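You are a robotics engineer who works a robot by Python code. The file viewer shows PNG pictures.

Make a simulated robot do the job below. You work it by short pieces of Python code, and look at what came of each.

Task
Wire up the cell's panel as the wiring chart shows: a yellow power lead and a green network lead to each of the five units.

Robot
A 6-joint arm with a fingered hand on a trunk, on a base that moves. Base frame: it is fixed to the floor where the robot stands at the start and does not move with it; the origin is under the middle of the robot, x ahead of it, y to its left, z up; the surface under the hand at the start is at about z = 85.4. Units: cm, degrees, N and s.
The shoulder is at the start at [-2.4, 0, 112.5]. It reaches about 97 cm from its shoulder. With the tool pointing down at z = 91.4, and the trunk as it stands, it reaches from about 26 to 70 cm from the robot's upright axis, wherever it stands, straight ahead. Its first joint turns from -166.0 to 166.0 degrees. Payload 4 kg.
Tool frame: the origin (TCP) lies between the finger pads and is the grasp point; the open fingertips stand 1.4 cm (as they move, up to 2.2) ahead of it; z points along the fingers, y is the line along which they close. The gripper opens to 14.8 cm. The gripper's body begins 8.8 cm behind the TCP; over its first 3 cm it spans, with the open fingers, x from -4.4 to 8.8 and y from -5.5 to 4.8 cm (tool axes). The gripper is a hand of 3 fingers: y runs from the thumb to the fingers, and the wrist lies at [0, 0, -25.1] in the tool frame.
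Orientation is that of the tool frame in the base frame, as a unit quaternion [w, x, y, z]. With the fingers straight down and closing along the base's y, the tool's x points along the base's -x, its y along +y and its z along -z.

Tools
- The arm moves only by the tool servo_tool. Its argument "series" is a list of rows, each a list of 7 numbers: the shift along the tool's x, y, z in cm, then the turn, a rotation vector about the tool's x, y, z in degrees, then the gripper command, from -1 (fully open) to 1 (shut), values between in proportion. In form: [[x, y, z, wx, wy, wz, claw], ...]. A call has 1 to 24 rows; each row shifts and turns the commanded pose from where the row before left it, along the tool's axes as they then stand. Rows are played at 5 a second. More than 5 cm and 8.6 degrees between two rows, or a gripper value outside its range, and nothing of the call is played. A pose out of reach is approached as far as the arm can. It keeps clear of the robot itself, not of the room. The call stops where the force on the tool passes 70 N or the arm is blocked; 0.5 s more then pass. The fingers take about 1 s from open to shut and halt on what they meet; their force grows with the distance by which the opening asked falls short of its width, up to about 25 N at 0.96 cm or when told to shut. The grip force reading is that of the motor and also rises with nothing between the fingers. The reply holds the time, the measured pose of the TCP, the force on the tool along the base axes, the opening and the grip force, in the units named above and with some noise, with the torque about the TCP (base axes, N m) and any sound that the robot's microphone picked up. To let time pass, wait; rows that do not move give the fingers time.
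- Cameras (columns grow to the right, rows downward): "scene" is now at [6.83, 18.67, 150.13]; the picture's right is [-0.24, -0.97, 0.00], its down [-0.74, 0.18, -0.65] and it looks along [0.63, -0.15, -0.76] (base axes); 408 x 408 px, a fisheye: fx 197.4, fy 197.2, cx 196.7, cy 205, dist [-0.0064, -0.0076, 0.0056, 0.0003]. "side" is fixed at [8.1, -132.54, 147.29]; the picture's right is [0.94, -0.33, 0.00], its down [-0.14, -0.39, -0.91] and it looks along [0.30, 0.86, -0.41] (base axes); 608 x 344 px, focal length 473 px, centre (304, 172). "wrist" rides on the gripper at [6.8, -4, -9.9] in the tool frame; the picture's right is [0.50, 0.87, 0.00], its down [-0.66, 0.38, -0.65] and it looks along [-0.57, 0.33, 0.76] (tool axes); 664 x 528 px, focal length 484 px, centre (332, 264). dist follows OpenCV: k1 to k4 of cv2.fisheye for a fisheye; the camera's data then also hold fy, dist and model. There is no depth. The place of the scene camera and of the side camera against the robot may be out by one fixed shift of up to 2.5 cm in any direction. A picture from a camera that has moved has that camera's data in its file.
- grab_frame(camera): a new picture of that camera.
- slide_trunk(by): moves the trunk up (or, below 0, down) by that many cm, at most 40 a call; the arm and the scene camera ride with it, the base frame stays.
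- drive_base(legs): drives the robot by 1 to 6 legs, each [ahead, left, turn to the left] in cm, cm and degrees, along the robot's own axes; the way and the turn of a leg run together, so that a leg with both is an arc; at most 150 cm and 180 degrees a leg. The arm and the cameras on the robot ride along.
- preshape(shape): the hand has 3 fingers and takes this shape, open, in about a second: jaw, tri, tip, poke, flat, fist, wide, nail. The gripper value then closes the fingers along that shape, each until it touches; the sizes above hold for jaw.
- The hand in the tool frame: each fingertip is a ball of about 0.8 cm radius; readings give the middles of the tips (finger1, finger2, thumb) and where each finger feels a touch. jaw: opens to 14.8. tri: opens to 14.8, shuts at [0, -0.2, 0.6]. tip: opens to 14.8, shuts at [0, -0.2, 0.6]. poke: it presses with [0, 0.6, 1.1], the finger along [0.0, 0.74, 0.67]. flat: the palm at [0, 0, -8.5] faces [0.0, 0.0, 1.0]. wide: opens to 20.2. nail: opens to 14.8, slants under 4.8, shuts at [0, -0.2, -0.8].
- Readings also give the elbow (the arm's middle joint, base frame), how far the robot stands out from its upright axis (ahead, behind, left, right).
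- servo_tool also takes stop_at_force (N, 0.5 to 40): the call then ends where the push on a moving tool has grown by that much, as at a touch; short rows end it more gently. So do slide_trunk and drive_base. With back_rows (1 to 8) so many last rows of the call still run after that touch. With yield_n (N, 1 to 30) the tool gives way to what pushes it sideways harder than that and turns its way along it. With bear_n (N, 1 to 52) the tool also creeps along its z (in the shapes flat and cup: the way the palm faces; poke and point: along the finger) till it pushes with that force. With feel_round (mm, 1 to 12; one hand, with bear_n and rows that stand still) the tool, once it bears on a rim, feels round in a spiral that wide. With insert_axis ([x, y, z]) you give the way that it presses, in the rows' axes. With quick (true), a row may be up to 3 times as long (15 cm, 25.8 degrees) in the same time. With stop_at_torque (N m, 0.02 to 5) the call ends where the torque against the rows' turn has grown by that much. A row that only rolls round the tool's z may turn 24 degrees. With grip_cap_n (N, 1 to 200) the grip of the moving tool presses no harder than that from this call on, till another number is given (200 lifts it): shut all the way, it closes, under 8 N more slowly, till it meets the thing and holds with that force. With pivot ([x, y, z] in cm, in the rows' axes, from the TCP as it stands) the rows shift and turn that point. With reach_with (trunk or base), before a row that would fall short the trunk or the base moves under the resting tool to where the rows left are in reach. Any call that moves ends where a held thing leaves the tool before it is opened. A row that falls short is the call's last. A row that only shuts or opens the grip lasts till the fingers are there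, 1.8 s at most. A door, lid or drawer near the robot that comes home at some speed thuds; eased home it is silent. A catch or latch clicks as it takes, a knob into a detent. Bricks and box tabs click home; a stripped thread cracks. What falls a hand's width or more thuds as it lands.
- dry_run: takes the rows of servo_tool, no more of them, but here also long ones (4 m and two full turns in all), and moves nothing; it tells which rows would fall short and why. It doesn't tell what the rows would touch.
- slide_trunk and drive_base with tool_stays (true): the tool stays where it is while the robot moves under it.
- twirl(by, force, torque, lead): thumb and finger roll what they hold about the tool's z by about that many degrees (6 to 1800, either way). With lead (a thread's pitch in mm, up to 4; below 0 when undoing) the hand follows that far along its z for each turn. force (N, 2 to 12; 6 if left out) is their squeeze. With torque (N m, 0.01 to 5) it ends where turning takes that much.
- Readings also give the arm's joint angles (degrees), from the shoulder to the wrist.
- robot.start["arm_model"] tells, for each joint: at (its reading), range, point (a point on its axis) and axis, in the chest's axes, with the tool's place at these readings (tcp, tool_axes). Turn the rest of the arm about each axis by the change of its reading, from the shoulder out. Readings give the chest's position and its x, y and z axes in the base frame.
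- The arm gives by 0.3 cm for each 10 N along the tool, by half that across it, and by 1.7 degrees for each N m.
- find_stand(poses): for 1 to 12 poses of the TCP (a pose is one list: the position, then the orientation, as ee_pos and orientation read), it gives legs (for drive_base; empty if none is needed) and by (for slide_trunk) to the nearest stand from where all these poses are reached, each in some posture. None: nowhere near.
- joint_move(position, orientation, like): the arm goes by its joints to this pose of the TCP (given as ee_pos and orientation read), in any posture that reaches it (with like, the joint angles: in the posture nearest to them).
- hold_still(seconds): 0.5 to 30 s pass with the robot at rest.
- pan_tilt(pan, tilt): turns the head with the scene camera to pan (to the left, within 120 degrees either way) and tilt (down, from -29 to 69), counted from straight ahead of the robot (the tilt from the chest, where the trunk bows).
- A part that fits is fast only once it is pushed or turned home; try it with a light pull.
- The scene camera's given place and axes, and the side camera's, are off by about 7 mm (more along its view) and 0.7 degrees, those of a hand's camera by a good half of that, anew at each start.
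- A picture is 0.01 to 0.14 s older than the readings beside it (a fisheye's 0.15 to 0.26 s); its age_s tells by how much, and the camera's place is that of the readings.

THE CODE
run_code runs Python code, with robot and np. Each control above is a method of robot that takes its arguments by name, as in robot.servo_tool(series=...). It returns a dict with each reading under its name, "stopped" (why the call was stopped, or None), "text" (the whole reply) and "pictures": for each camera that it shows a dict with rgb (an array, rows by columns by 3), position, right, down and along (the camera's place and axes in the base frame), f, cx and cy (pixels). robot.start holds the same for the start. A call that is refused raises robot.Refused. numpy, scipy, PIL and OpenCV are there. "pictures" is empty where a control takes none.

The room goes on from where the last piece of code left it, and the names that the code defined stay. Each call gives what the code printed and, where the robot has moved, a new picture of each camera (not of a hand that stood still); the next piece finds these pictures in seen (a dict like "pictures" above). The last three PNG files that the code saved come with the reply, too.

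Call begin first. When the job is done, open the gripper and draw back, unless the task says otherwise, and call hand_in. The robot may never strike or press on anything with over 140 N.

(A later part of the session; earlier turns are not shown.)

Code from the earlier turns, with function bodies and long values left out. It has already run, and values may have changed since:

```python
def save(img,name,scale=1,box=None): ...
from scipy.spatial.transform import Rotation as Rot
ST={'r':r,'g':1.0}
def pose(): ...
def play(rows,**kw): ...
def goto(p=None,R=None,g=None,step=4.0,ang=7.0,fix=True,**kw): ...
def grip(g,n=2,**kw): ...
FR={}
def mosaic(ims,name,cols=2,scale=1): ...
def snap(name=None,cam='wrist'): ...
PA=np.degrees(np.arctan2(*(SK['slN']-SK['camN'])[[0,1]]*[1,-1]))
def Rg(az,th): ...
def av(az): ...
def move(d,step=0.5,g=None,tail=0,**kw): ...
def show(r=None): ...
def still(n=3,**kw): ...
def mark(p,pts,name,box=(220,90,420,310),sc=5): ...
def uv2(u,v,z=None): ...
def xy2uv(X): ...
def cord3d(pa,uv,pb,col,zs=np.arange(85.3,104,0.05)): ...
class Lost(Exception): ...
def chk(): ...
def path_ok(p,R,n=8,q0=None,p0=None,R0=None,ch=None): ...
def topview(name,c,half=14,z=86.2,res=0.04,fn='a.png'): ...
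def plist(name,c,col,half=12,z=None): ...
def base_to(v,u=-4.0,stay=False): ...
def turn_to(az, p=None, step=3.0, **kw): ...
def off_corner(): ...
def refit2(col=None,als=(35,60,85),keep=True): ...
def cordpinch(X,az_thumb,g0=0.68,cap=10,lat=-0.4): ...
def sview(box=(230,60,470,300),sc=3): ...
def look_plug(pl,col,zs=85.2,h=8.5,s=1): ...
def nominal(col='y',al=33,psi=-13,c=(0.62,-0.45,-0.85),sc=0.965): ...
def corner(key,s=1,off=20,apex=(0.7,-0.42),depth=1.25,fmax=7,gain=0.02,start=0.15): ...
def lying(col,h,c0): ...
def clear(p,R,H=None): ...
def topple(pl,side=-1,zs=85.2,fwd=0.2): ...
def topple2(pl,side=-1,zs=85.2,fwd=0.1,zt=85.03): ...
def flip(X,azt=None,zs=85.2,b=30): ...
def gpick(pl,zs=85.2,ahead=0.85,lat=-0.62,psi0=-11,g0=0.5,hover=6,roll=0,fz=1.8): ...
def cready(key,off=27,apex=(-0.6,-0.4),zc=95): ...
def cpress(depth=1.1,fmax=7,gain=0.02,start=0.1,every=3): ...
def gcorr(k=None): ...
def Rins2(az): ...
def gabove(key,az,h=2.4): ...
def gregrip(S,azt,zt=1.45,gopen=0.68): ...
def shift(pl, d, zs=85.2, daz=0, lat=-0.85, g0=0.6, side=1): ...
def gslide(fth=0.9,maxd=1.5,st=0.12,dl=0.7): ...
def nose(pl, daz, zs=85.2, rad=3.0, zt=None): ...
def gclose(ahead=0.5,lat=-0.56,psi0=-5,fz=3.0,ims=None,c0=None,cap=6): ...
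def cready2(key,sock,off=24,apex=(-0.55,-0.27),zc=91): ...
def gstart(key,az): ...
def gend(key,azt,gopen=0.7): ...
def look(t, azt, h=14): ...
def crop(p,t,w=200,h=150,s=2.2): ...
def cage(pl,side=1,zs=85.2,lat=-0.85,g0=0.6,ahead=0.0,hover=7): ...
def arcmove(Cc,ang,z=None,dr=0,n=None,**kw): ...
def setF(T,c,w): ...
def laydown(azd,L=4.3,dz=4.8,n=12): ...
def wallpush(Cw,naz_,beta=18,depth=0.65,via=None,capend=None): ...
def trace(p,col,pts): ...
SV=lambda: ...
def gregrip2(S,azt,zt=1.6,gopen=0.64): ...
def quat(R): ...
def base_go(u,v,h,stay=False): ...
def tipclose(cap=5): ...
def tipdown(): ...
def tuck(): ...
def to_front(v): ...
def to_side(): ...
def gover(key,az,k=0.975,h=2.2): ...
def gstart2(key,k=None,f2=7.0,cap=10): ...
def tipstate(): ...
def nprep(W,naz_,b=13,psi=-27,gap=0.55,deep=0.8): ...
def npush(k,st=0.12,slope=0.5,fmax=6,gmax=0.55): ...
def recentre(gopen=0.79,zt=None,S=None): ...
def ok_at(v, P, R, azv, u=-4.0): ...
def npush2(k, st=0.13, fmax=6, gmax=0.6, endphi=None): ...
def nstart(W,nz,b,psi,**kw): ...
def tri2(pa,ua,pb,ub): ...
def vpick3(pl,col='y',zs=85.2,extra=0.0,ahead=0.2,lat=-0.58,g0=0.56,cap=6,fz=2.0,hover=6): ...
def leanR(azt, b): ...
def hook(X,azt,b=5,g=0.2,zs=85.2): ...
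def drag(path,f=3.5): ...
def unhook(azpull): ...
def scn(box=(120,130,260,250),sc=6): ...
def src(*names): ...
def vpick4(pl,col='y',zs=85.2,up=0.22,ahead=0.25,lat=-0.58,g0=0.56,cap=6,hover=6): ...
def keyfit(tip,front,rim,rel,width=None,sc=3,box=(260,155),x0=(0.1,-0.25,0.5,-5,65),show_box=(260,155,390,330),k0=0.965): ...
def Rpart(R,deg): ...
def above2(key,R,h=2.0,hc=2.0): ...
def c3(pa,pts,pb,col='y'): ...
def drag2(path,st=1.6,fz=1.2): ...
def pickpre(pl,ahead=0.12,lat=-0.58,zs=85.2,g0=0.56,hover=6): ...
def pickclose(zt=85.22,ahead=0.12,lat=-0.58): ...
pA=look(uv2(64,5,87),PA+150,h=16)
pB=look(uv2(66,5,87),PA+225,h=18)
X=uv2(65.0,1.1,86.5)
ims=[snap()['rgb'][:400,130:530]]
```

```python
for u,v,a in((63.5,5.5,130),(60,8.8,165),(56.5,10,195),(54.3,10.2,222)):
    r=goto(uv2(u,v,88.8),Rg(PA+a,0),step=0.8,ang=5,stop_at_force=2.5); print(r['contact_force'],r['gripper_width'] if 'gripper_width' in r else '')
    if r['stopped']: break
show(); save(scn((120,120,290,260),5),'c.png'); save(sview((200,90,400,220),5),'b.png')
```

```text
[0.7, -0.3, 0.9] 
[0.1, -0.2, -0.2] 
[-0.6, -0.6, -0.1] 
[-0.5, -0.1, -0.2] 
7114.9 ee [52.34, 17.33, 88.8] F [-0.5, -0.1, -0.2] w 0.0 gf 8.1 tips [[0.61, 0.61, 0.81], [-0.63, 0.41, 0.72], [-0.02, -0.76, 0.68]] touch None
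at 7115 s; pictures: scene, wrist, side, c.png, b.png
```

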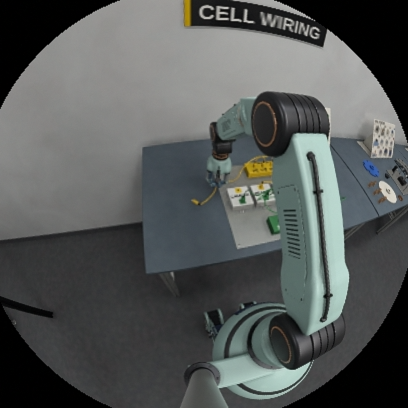

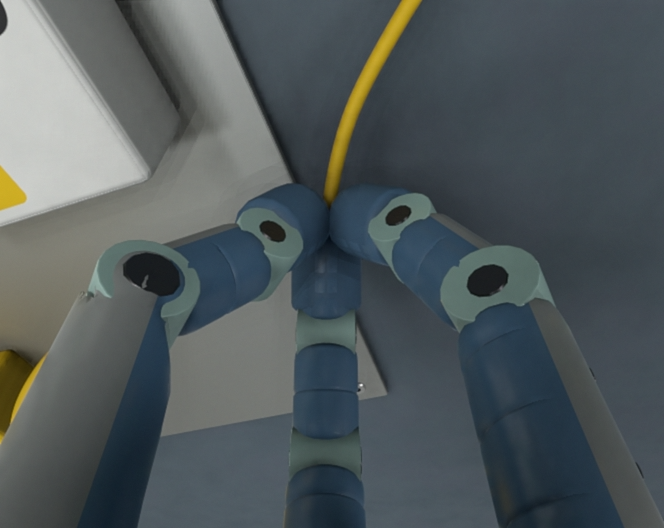

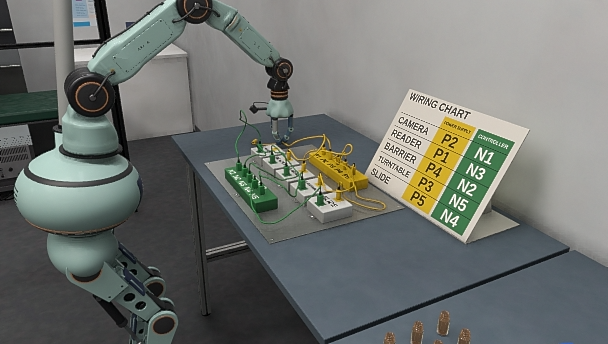

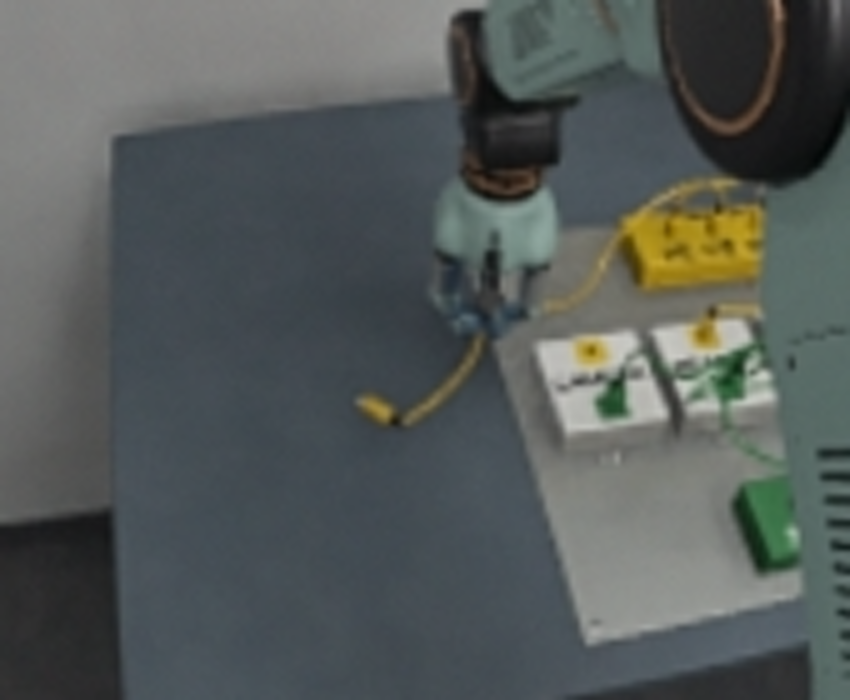

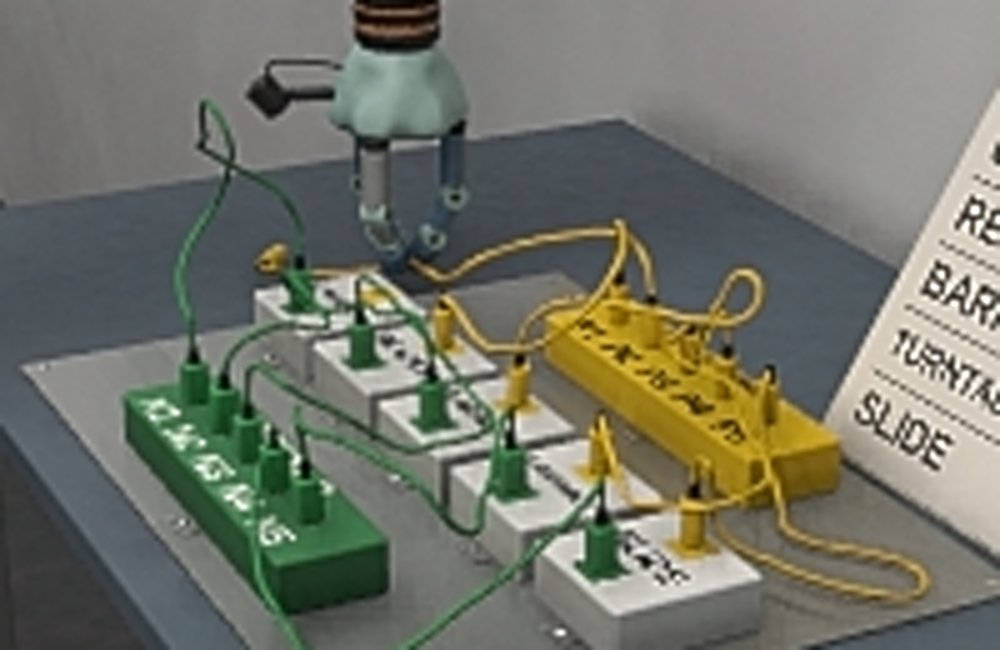

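```python
move([0,0,-1.2],0.4,tail=2,stop_at_force=2.5); still(5)
grip(0.85,3); grip(0.6,3); grip(0.3,3); move([0,0,8],1.0,tail=2,stop_at_force=2.5)
pA=look(uv2(53,18,85.6),PA+190,h=13); FR['A']=pA
im=topview('A',uv2(54,15,85.4),half=13,z=85.8,res=0.035,fn='t1.png'); L=plist('A',uv2(54,18,85.9),'y',half=11)
```

```text
goto err 0.4103331338328628 0.229914808734191
  plug [54.69 19.16] az 120.8 2.83 1.36
at 7127 s; pictures: scene, wrist, side, t1.png
```

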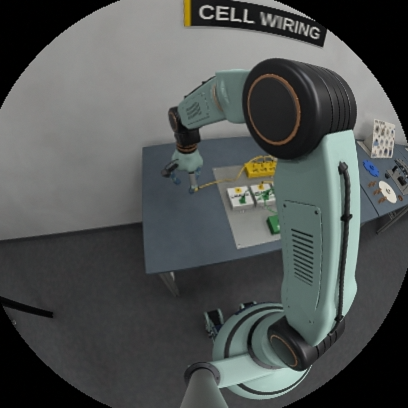

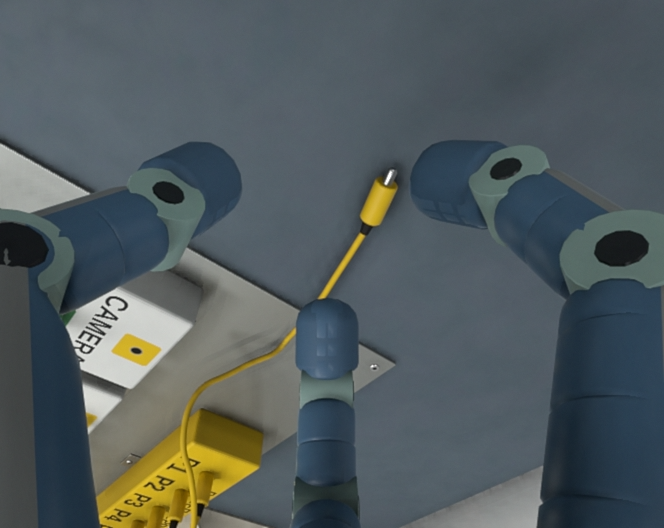

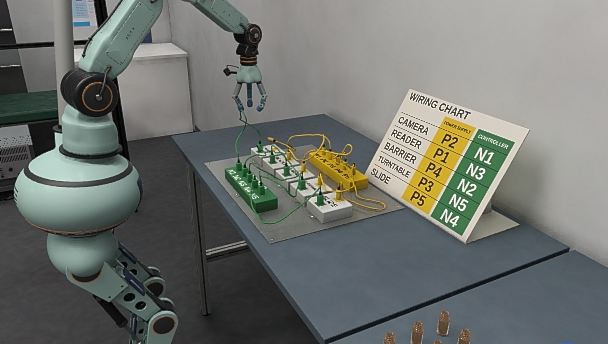

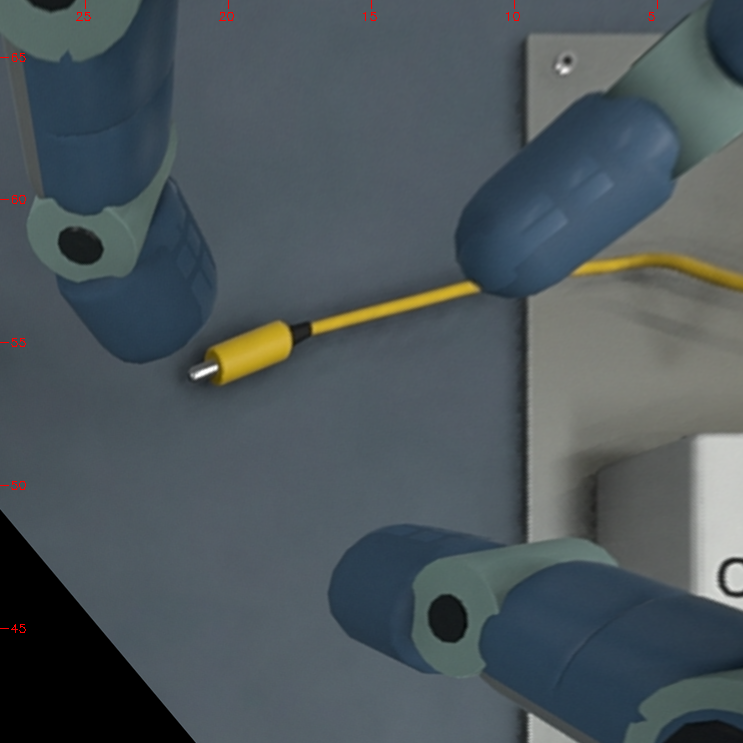

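```python
q=look_plug(L[0],'y',85.2); i0=pickpre(q,ahead=0.12); ims=pickclose(85.24); mosaic([i0]+ims,'pick.png',3); chk()
```

```text
plug [54.65 19.27] az 119.6 2.81 1.34 moved [-0.05  0.11]
goto err 0.3005105504812204 0.34319482933074363
touch at 85.06 [-0.16  0.12  1.82]
lying c [ 0.3 -0.5 -0.5] psi 1.1 k 0.963 rms 0.21
lying c [ 0.12 -0.55 -0.57] psi 0.7 k 0.956 rms 0.20
7146.2 ee [52.08, 26.78, 85.17] F [-0.19, 0.02, 0.06] w 2.95 gf 0.1 tips [[2.01, 1.13, -0.7], [-2.02, 1.13, -0.75], [0.03, -2.34, -0.8]] touch None
7148.3 ee [52.09, 26.78, 85.18] F [-0.22, 0.06, 0.41] w 1.54 gf 4.3 tips [[1.12, 0.75, -0.92], [-1.05, 0.69, -0.88], [0.02, -1.55, -0.89]] touch [[0.93, 0.28, -0.56], [-0.98, 0.03, -0.44], [-0.16, -1.11, -0.57]]
7150.3 ee [52.2, 26.74, 85.92] F [0.12, 0.01, -0.34] w 1.58 gf 4.1 tips [[1.37, 0.73, -0.93], [-1.16, 0.73, -0.94], [0.02, -1.55, -0.89]] touch [[0.88, 0.3, -0.68], [-1.1, -0.02, -0.39], [-0.1, -1.11, -0.6]]
lying c [-0.12 -0.51 -0.52] psi 8.4 k 0.969 rms 0.26
at 7150 s; pictures: scene, wrist, side, pick.png
```

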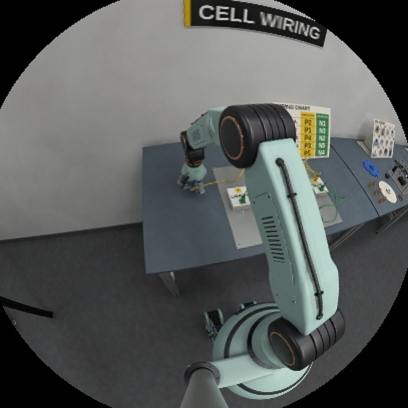

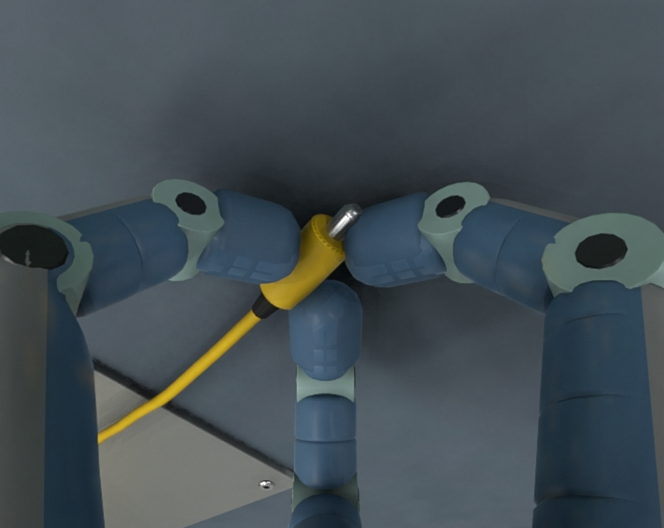

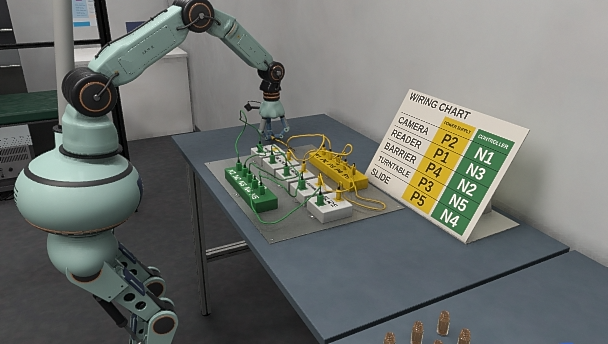

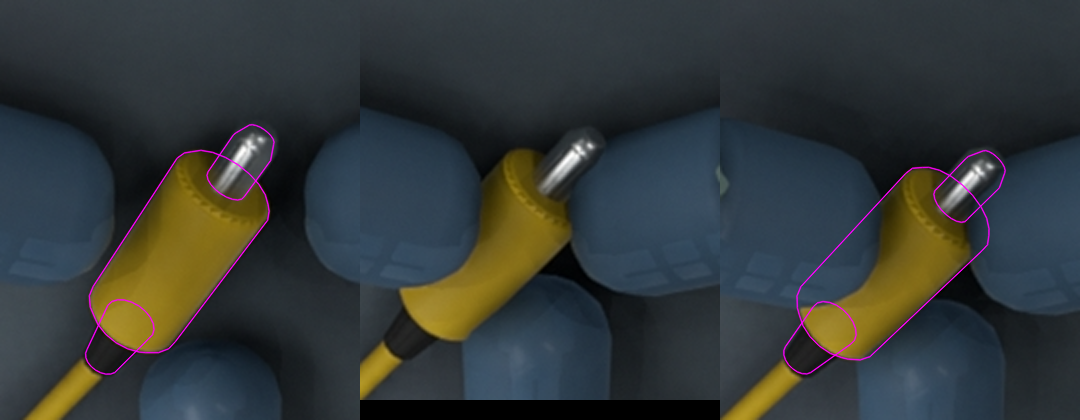

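```python
def repick(ahead=0.22,lat=-0.58):
    move([0,0,85.22-pose()[0][2]],0.3,tail=3,stop_at_force=2)
    grip(0.56,4); move([0,0,85.35-pose()[0][2]],0.3,tail=3)
    for i in range(4):
        ct,psi,rms,im=lying('y',pose()[0][2]-85.05,(ahead,lat)); e=np.array([ct[0]-ahead,ct[1]-lat,0])
        if rms>0.3 or np.linalg.norm(e)>1.0 or abs(psi)>18: mosaic([im],'pick.png',1); raise Lost('lying fit')
        if np.linalg.norm(e)<0.07 and abs(psi)<2.5 or i==3: break
        play([[float(e[0]),float(e[1]),0,0,0,float(np.clip(psi,-8,8)) if abs(psi)>2 else 0,ST['g']]]+[[0,0,0,0,0,0,ST['g']]]*2)
    show(); return im
i0=repick(0.23); ims=pickclose(85.27); mosaic([i0]+ims,'pick.png',3); chk()
```

```text
lying c [-0.12 -0.46 -0.4 ] psi 6.7 k 0.947 rms 0.19
lying c [ 0.17 -0.59 -0.25] psi -0.0 k 0.950 rms 0.20
7155.2 ee [52.38, 26.34, 85.49] F [-0.02, -0.12, 0.1] w 3.18 gf 0.0 tips [[2.06, 1.22, -0.88], [-2.03, 1.21, -0.85], [0.06, -2.36, -0.79]] touch None
85.36 85.3 7159.0 ee [52.42, 26.54, 85.3] F [0.11, -0.13, 0.26] w 1.48 gf 5.9 tips [[1.04, 0.64, -0.96], [-1.25, 0.7, -0.79], [-0.05, -1.65, -0.93]] touch [[0.95, 0.12, -0.27], [-1.01, 0.15, -0.24], [0.08, -1.03, -0.44]]
7161.0 ee [52.43, 26.38, 85.98] F [0.34, 0.07, -0.33] w 1.44 gf 6.4 tips [[1.18, 0.65, -0.9], [-1.17, 0.71, -0.81], [-0.03, -1.69, -0.75]] touch [[0.94, 0.02, -0.31], [-0.96, 0.03, -0.21], [0.02, -1.2, -0.5]]
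lying c [ 0.33 -0.66 -0.52] psi 1.2 k 0.976 rms 0.23
at 7161 s; pictures: scene, wrist, side, pick.png
```

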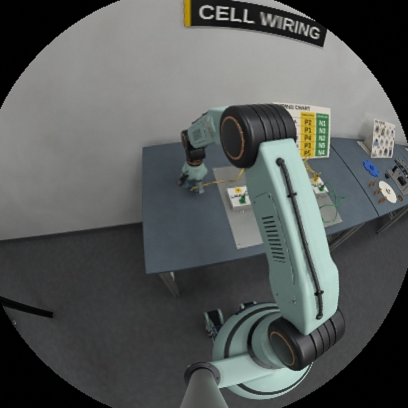

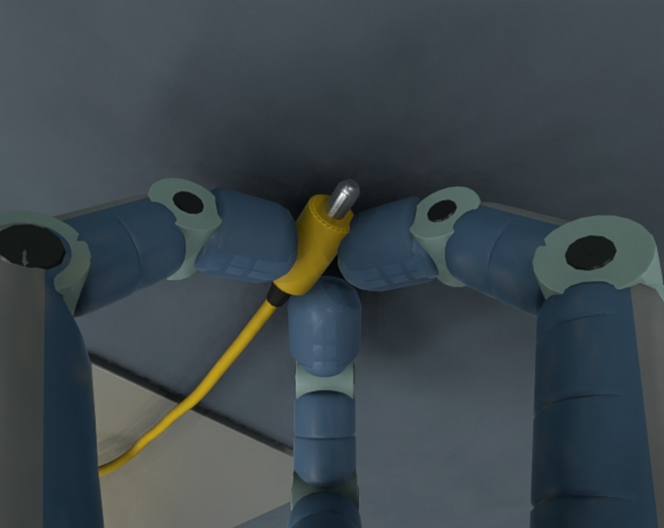

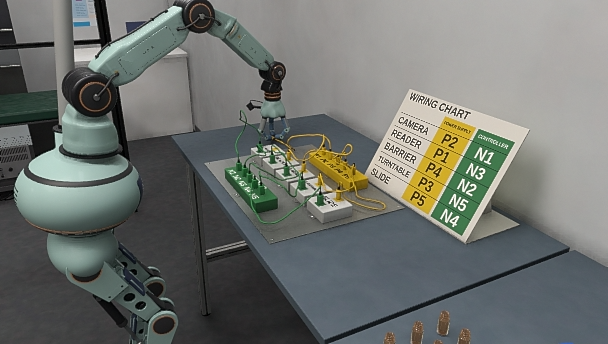

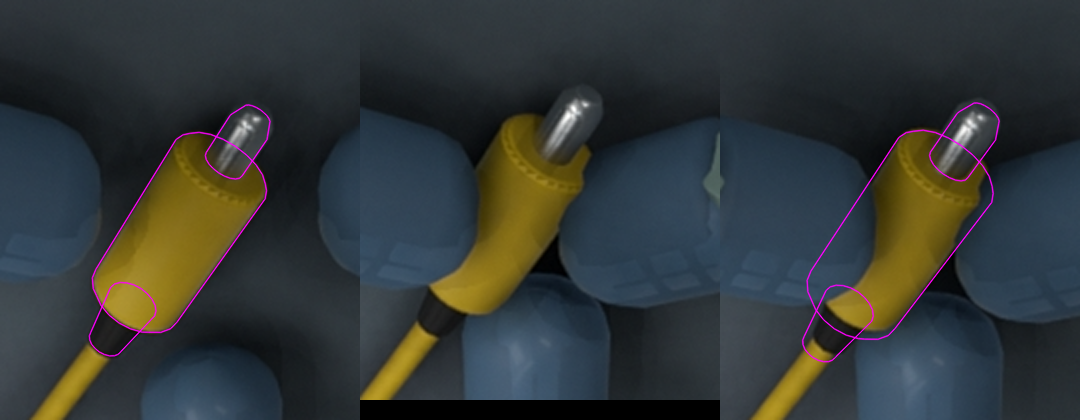

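```python
move([0,0,5.3],1.0,tail=1); chk()
base_to(10,u=-4,stay=True); chk()
turn_to(PA+222,uv2(46.5,15.5,91.6),step=1.0,stop_at_force=3); chk()
turn_to(PA+245,uv2(40.8,9.3,91.6),step=1.0,stop_at_force=3); chk(); show()
save(sview((200,90,400,220),5),'b.png'); save(scn((130,120,300,260),5),'c.png')
```

```text
base None [-4.12  9.89] 8.0 [52.61, 26.34, 91.32]
7172.5 ee [39.12, 14.53, 91.43] F [-0.7, 0.0, 0.7] w 1.43 gf 6.3 tips [[1.16, 0.6, -0.87], [-1.19, 0.57, -0.84], [-0.01, -1.49, -0.8]] touch [[0.96, -0.04, -0.32], [-0.91, 0.04, -0.25], [0.03, -1.1, -0.65]]
at 7172 s; pictures: scene, wrist, side, b.png, c.png
```

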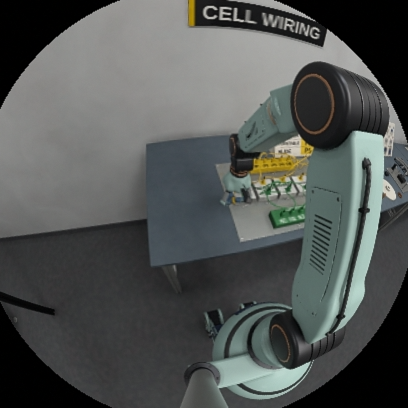

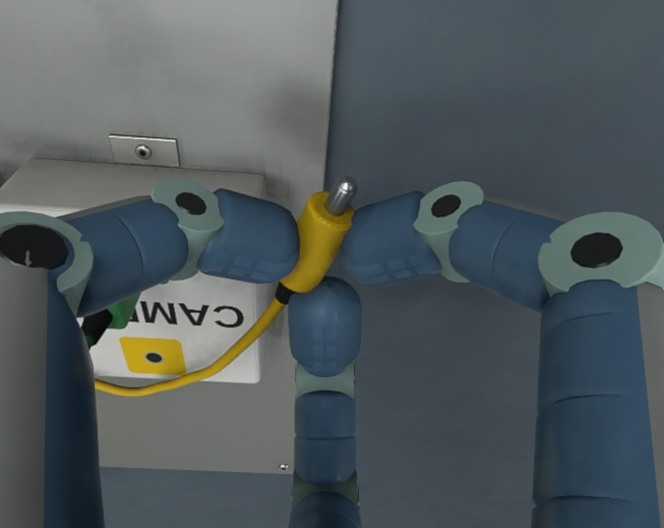

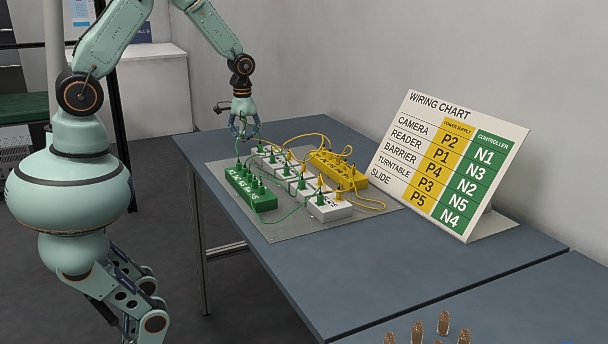

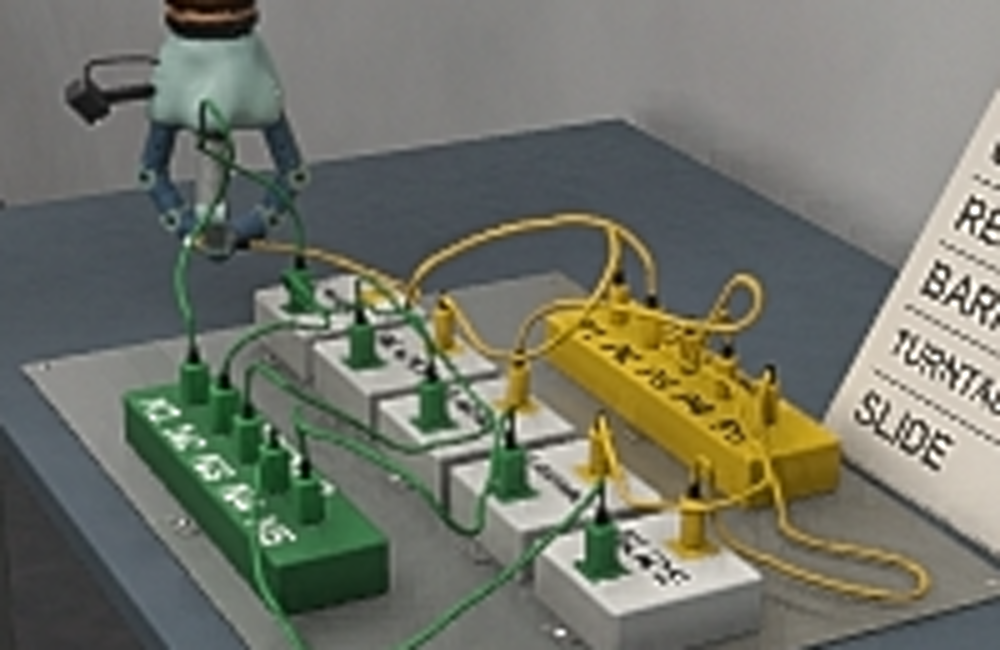

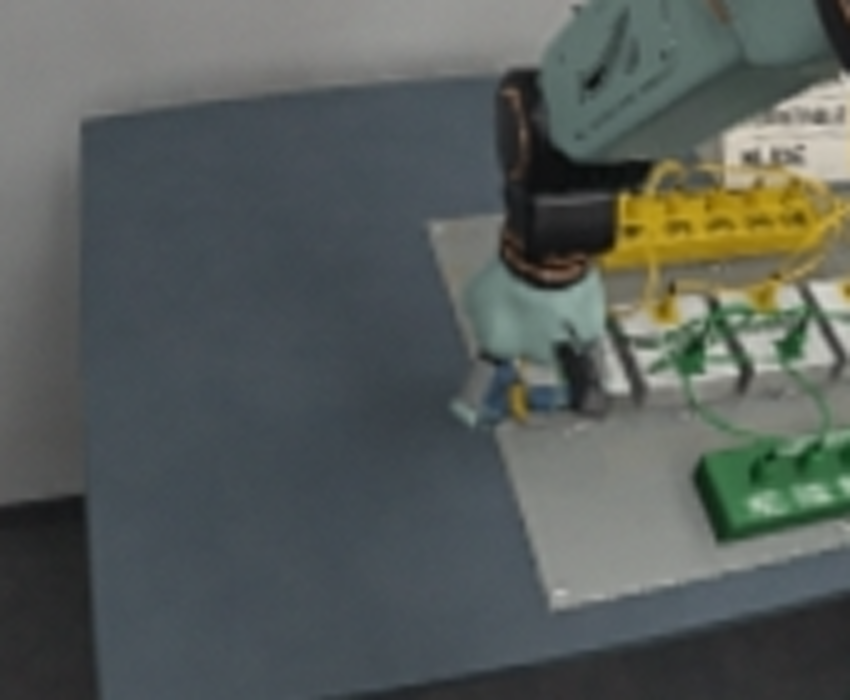

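```python
grip(1.0,2,grip_cap_n=4.5)
ims=corner('L',s=1,off=23,apex=(0.72,-0.47),depth=1.0,start=0.65,fmax=11,gain=0.014)
mosaic(ims,'a.png',2)
```

```text
0.71:[-0.  -0.4 -0.3] 0.56:[ 0.1 -0.3  0.4] 0.42:[-0.2 -0.  -1.4] 0.37:[-0.2 -0.1 -2. ] 0.32:[ 0.3 -0.3 -4.1] 0.15:[-0.2  0.1 -6.4] 0.12:[ 0.4 -0.4 -6.4] -0.03:[ 0.8 -0.3 -6.2] -0.10:[ 1.1 -0.7 -7. ] -0.21:[ 0.8 -1.3 -6.4] -0.53:[ 1.8 -1.2 -5.2] -0.80:[ 1.4 -0.5 -0.5] -0.79:[ 0.4 -0.  -0.1] -1.03:[ 1.3  0.9 -1.2]
[-0.91 -0.45 -1.03]
7190.3 ee [39.9, 13.06, 87.73] F [-1.02, 1.15, 1.2] w 1.32 gf 4.6 tips [[0.99, 0.67, -0.89], [-1.02, 0.7, -0.81], [0.01, -1.48, -0.88]] touch [[0.83, 0.26, -0.38], [-0.59, 0.17, -1.06], [0.3, -1.04, -0.66]]
at 7190 s; pictures: scene, wrist, side, a.png
```

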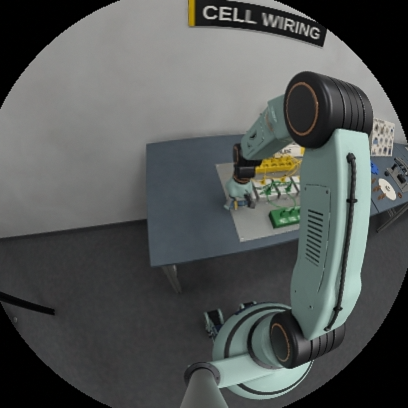

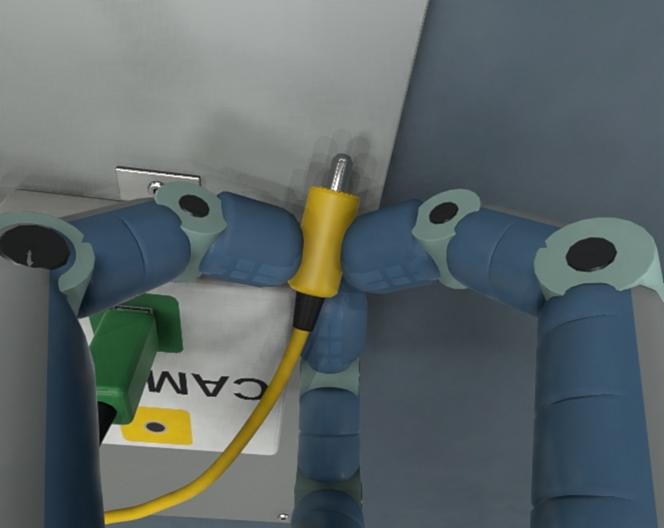

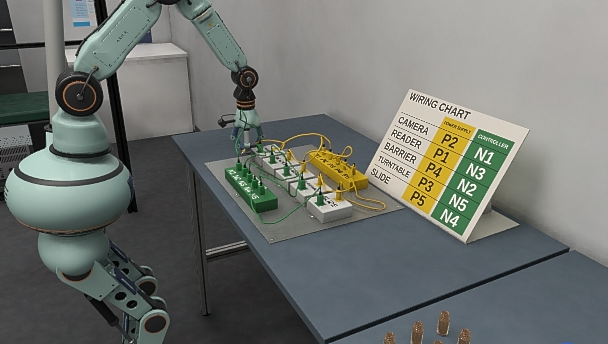

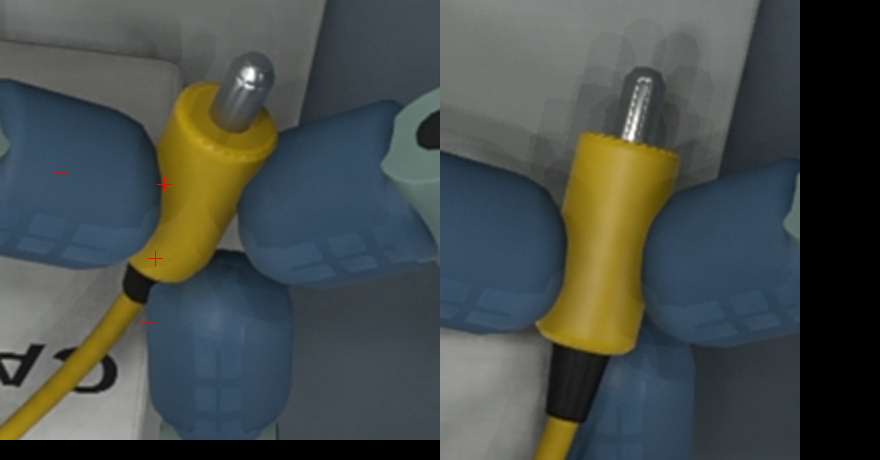

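```python
grip(1.0,2,grip_cap_n=6); off_corner(); show()
nominal(psi=-10,al=35,c=(0.68,-0.4,-0.5)); i2=refit2(als=(35,))
turn_to(PA+243,uv2(47,11,92),step=1.0,stop_at_force=3); chk()
base_to(-12,u=-3.5,stay=True); chk()
turn_to(PA+243,uv2(54.6,7,91.5),step=1.0,stop_at_force=3); chk(); show()
i3=refit2(als=(35,)); mosaic([i2,i3],'a.png',2)
save(sview((200,70,400,220),5),'b.png'); save(scn((100,120,270,260),5),'c.png')
```

```text
7193.5 ee [39.42, 13.22, 92.38] F [0.16, -0.02, 0.34] w 1.29 gf 6.0 tips [[0.99, 0.75, -1.04], [-0.89, 0.66, -0.87], [0.0, -1.59, -0.87]] touch [[0.61, 0.31, -0.63], [-0.57, 0.16, -0.92], [0.18, -1.02, -0.73]]
alpha 45 psi -14 rms 0.24 k 0.990 T [ 2.2  -0.77  1.06] c [ 0.68 -0.39 -0.49] gcen [ 0.1  -0.25]
base None [ -3.61 -12.59] 7.4 [45.28, 16.6, 91.86]
7205.6 ee [53.19, 14.08, 91.56] F [-0.7, -0.5, -0.6] w 1.28 gf 6.0 tips [[0.99, 0.75, -1.04], [-0.89, 0.66, -0.87], [0.0, -1.59, -0.87]] touch [[0.66, 0.17, -0.53], [-0.49, 0.19, -0.95], [0.06, -1.02, -0.73]]
alpha 45 psi -14 rms 0.24 k 0.982 T [ 2.22 -0.78  1.03] c [ 0.72 -0.4  -0.52] gcen [ 0.1  -0.25]
at 7206 s; pictures: scene, wrist, side, a.png, b.png, c.png
```

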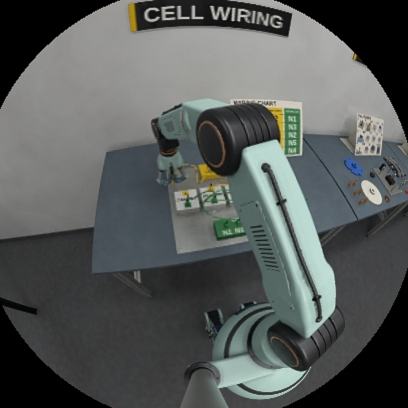

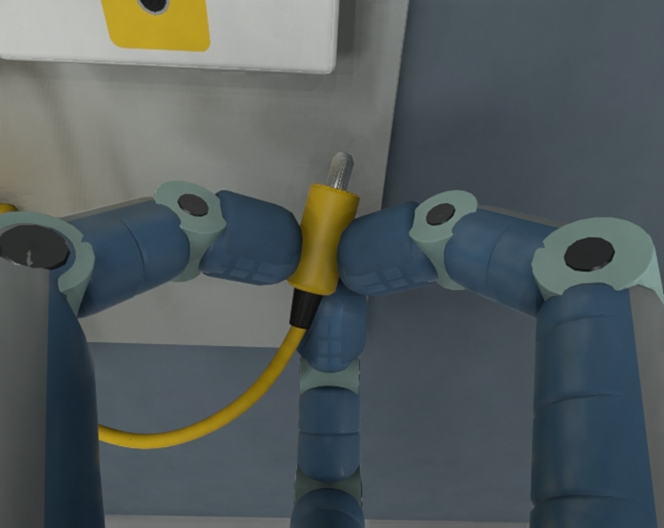

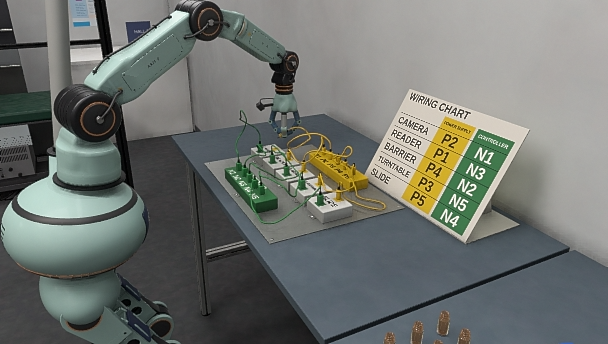

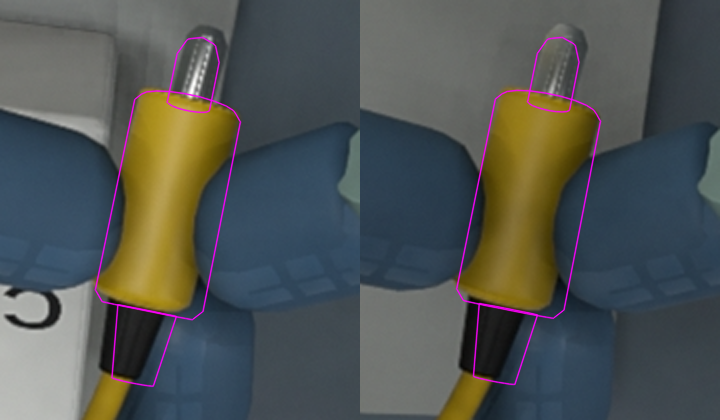

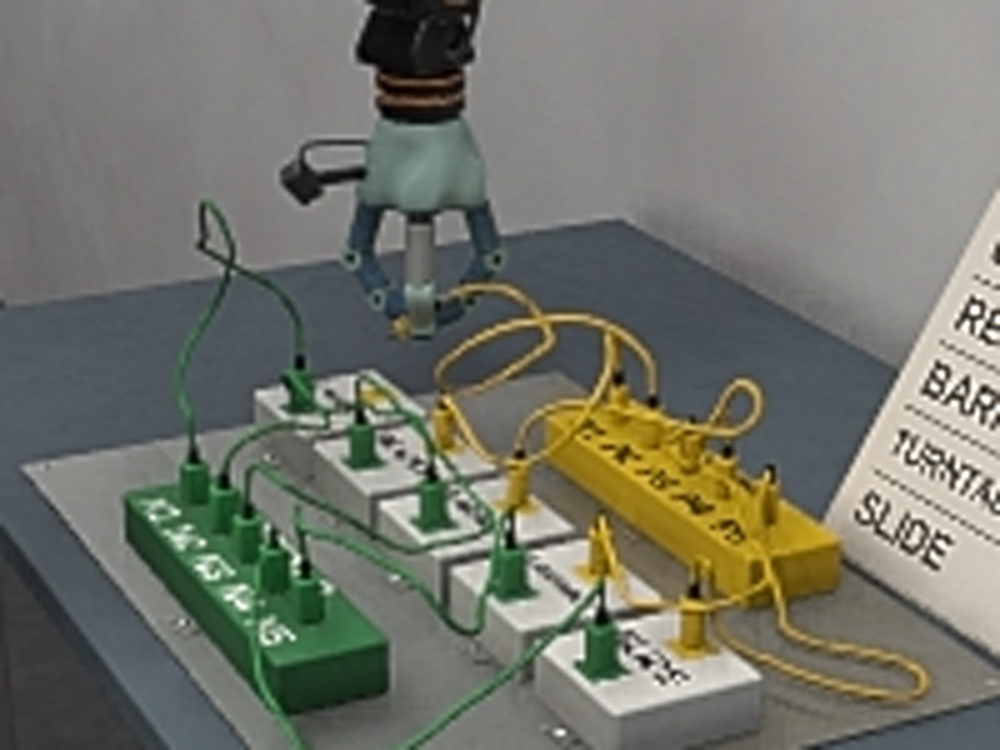

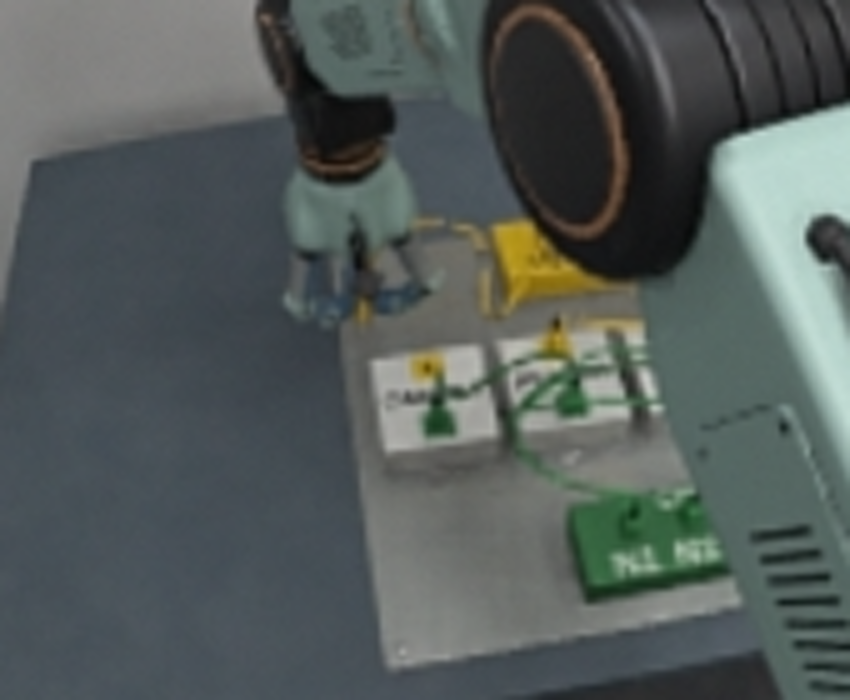

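```python
nz=PA+170; W=uv2(50.8,5.3,88.76); n=av(nz)
grip(0.9,3,grip_cap_n=6); show(); chk()
ST['T']=np.array([2.42,-0.76,0.78])
turn_to(nz+73,uv2(54.6,5.2,90.6),step=0.6); chk()
R=Rot.from_rotvec(np.cross([0,0,1.],n)*np.radians(19)).as_matrix()@Rg(nz-17+90,0); print(path_ok(W-n*3+[0,0,0.9],R)[0],path_ok(W-n*0.5+[0,0,1.3],R)[0],clear(W-n*0.5+[0,0,1.3],R))
i1=nstart(W,nz,19,-17,gap=0.55,deep=0.75); show(); ims=[i1]
o=npush2(5,gmax=0.42); ims.append(mark(snap(),[],None,(240,140,420,350),2)); mosaic(ims,'a.png',2)
```

```text
7206.4 ee [53.17, 14.09, 91.58] F [0.09, -0.15, -0.29] w 1.28 gf 5.9 tips [[0.99, 0.75, -1.04], [-0.89, 0.66, -0.87], [0.0, -1.59, -0.87]] touch [[0.7, 0.21, -0.53], [-0.47, 0.22, -0.89], [0.06, -0.95, -0.76]]
22.96006724445994 21.363022912063915 (np.float64(1.1665726045828497), 'cam1')
h 0.81 pin below top 0.75
f0 [-0.11  0.14 -0.36]
{'sc': None, 'off': np.float64(1.5216246608539397), 'L': np.float64(2.524905938842079), 'phi': np.float64(37.059645001148034)}
7212.1 ee [52.28, 11.74, 89.69] F [-0.11, 0.14, -0.36] w 1.18 gf 6.4 tips [[0.99, 0.66, -0.94], [-0.86, 0.69, -0.85], [0.03, -1.44, -0.81]] touch [[0.69, 0.22, -0.55], [-0.55, 0.16, -0.79], [0.02, -1.0, -0.7]]
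s -0.02 z 0.00 fn -0.0 fz 0.2 | d 2.31 r2 1.10 gc 0.13 gf 6.1 phi 37 [True, True, True]
s 0.22 z 0.03 fn -0.1 fz 0.3 | d 2.31 r2 1.10 gc 0.13 gf 6.4 phi 37 [True, True, True]
s 0.24 z -0.07 fn 0.0 fz 0.5 | d 2.31 r2 1.10 gc 0.13 gf 6.2 phi 37 [True, True, True]
s 0.43 z 0.07 fn -0.6 fz 0.3 | d 2.32 r2 1.09 gc 0.11 gf 6.5 phi 37 [True, True, True]
s 0.57 z 0.00 fn -1.9 fz 0.3 | d 2.32 r2 1.09 gc 0.11 gf 6.5 phi 37 [True, True, True]
at 7217 s; pictures: scene, wrist, side, a.png
```

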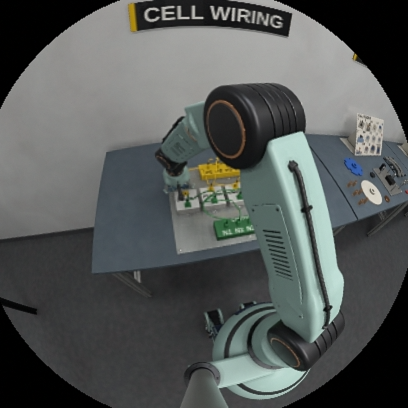

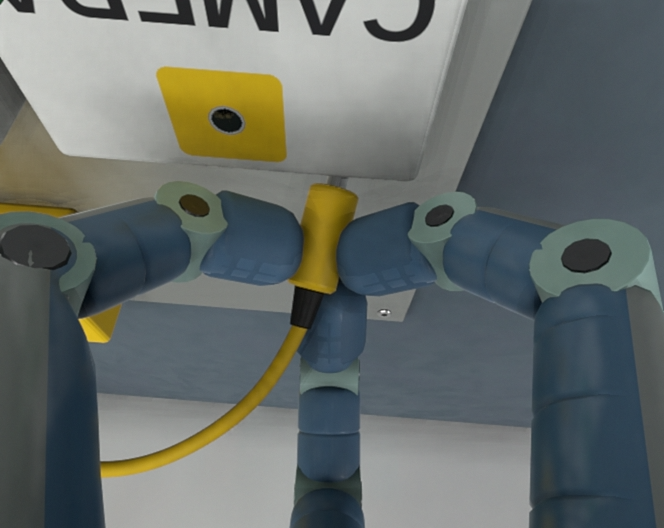

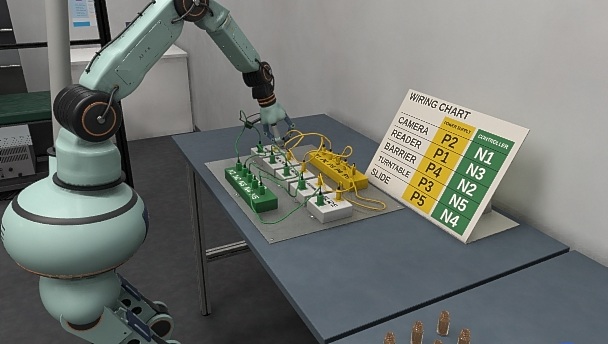

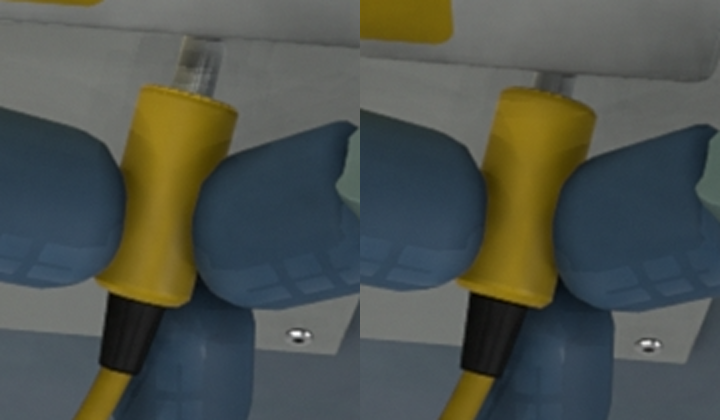

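```python
ims=[]
for j in range(3):
    o=npush2(2,gmax=0.4); ims.append(mark(snap(),[],None,(240,140,420,350),2))
show(); mosaic(ims,'a.png',3)
```

```text
s 0.73 z 0.04 fn -1.2 fz 0.6 | d 2.32 r2 1.09 gc 0.11 gf 5.8 phi 32 [True, True, True]
s 0.80 z 0.07 fn -2.7 fz 1.1 | d 2.41 r2 1.22 gc 0.06 gf 5.7 phi 27 [True, True, True]
s 0.82 z 0.09 fn -3.2 fz 1.2 | d 2.41 r2 1.22 gc 0.06 gf 6.2 phi 26 [True, True, True]
s 1.22 z 0.20 fn -0.9 fz 0.7 | d 2.02 r2 1.21 gc -0.06 gf 4.1 phi 25 [True, True, True]
s 1.22 z 0.19 fn -0.1 fz 0.1 | d 2.13 r2 1.21 gc -0.01 gf 4.2 phi 15 [True, True, True]
s 1.38 z 0.21 fn 0.0 fz 0.5 | d 2.15 r2 1.19 gc -0.00 gf 4.6 phi 15 [True, True, True]
7222.8 ee [50.91, 11.89, 89.9] F [-0.14, 0.0, 0.12] w 1.17 gf 4.6 tips [[0.86, 0.55, -1.01], [-0.95, 0.71, -0.91], [0.0, -1.42, -0.88]] touch [[0.53, 0.08, -0.55], [-0.66, 0.31, -0.73], [-0.02, -0.86, -0.66]]
at 7223 s; pictures: scene, wrist, side, a.png
```

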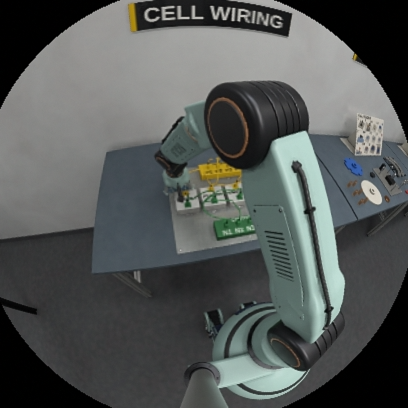

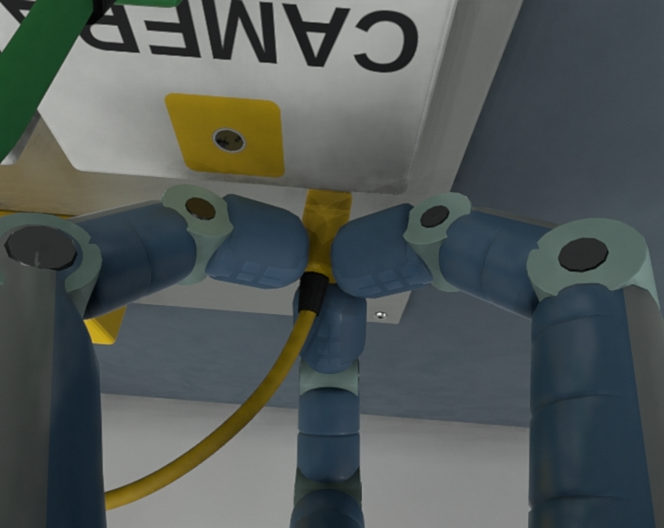

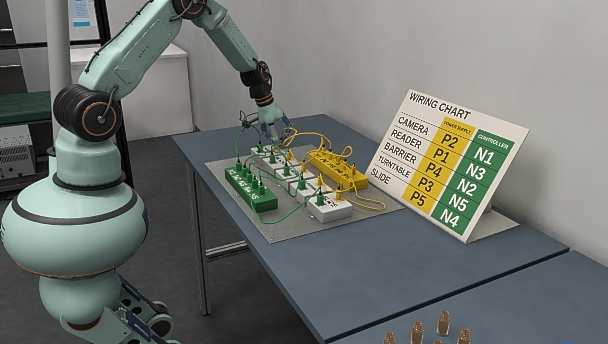

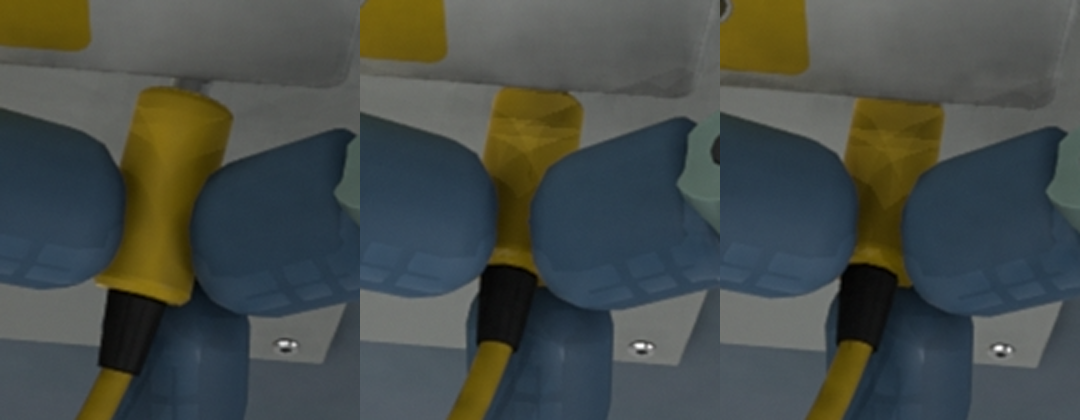

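```python
grip(0.95,3,grip_cap_n=6); show()
move(-n*2.0,0.4,tail=2); chk()
nominal(psi=-10,al=58,c=(0.25,-0.3,0.3)); i0=refit2(als=(),keep=True); show()
mosaic([i0,mark(snap(),[],None,(260,155,390,330),3)],'a.png',2)
```

```text
7223.9 ee [50.91, 11.89, 89.9] F [-0.14, -0.1, -0.36] w 1.15 gf 6.1 tips [[0.85, 0.71, -0.99], [-0.92, 0.74, -0.85], [0.0, -1.42, -0.88]] touch [[0.52, 0.12, -0.4], [-0.61, 0.2, -0.46], [-0.01, -0.79, -0.67]]
alpha 59 psi -12 rms 0.17 k 0.928 T [ 1.5  -0.51  2.08] c [ 0.45 -0.3   0.32] gcen [-0.05 -0.17]
7225.4 ee [52.83, 11.79, 89.93] F [0.02, -0.18, 0.19] w 1.07 gf 6.1 tips [[0.85, 0.71, -0.99], [-0.92, 0.74, -0.85], [0.0, -1.42, -0.88]] touch [[0.46, 0.16, -0.46], [-0.55, 0.18, -0.49], [-0.07, -0.8, -0.63]]
at 7225 s; pictures: scene, wrist, side, a.png
```

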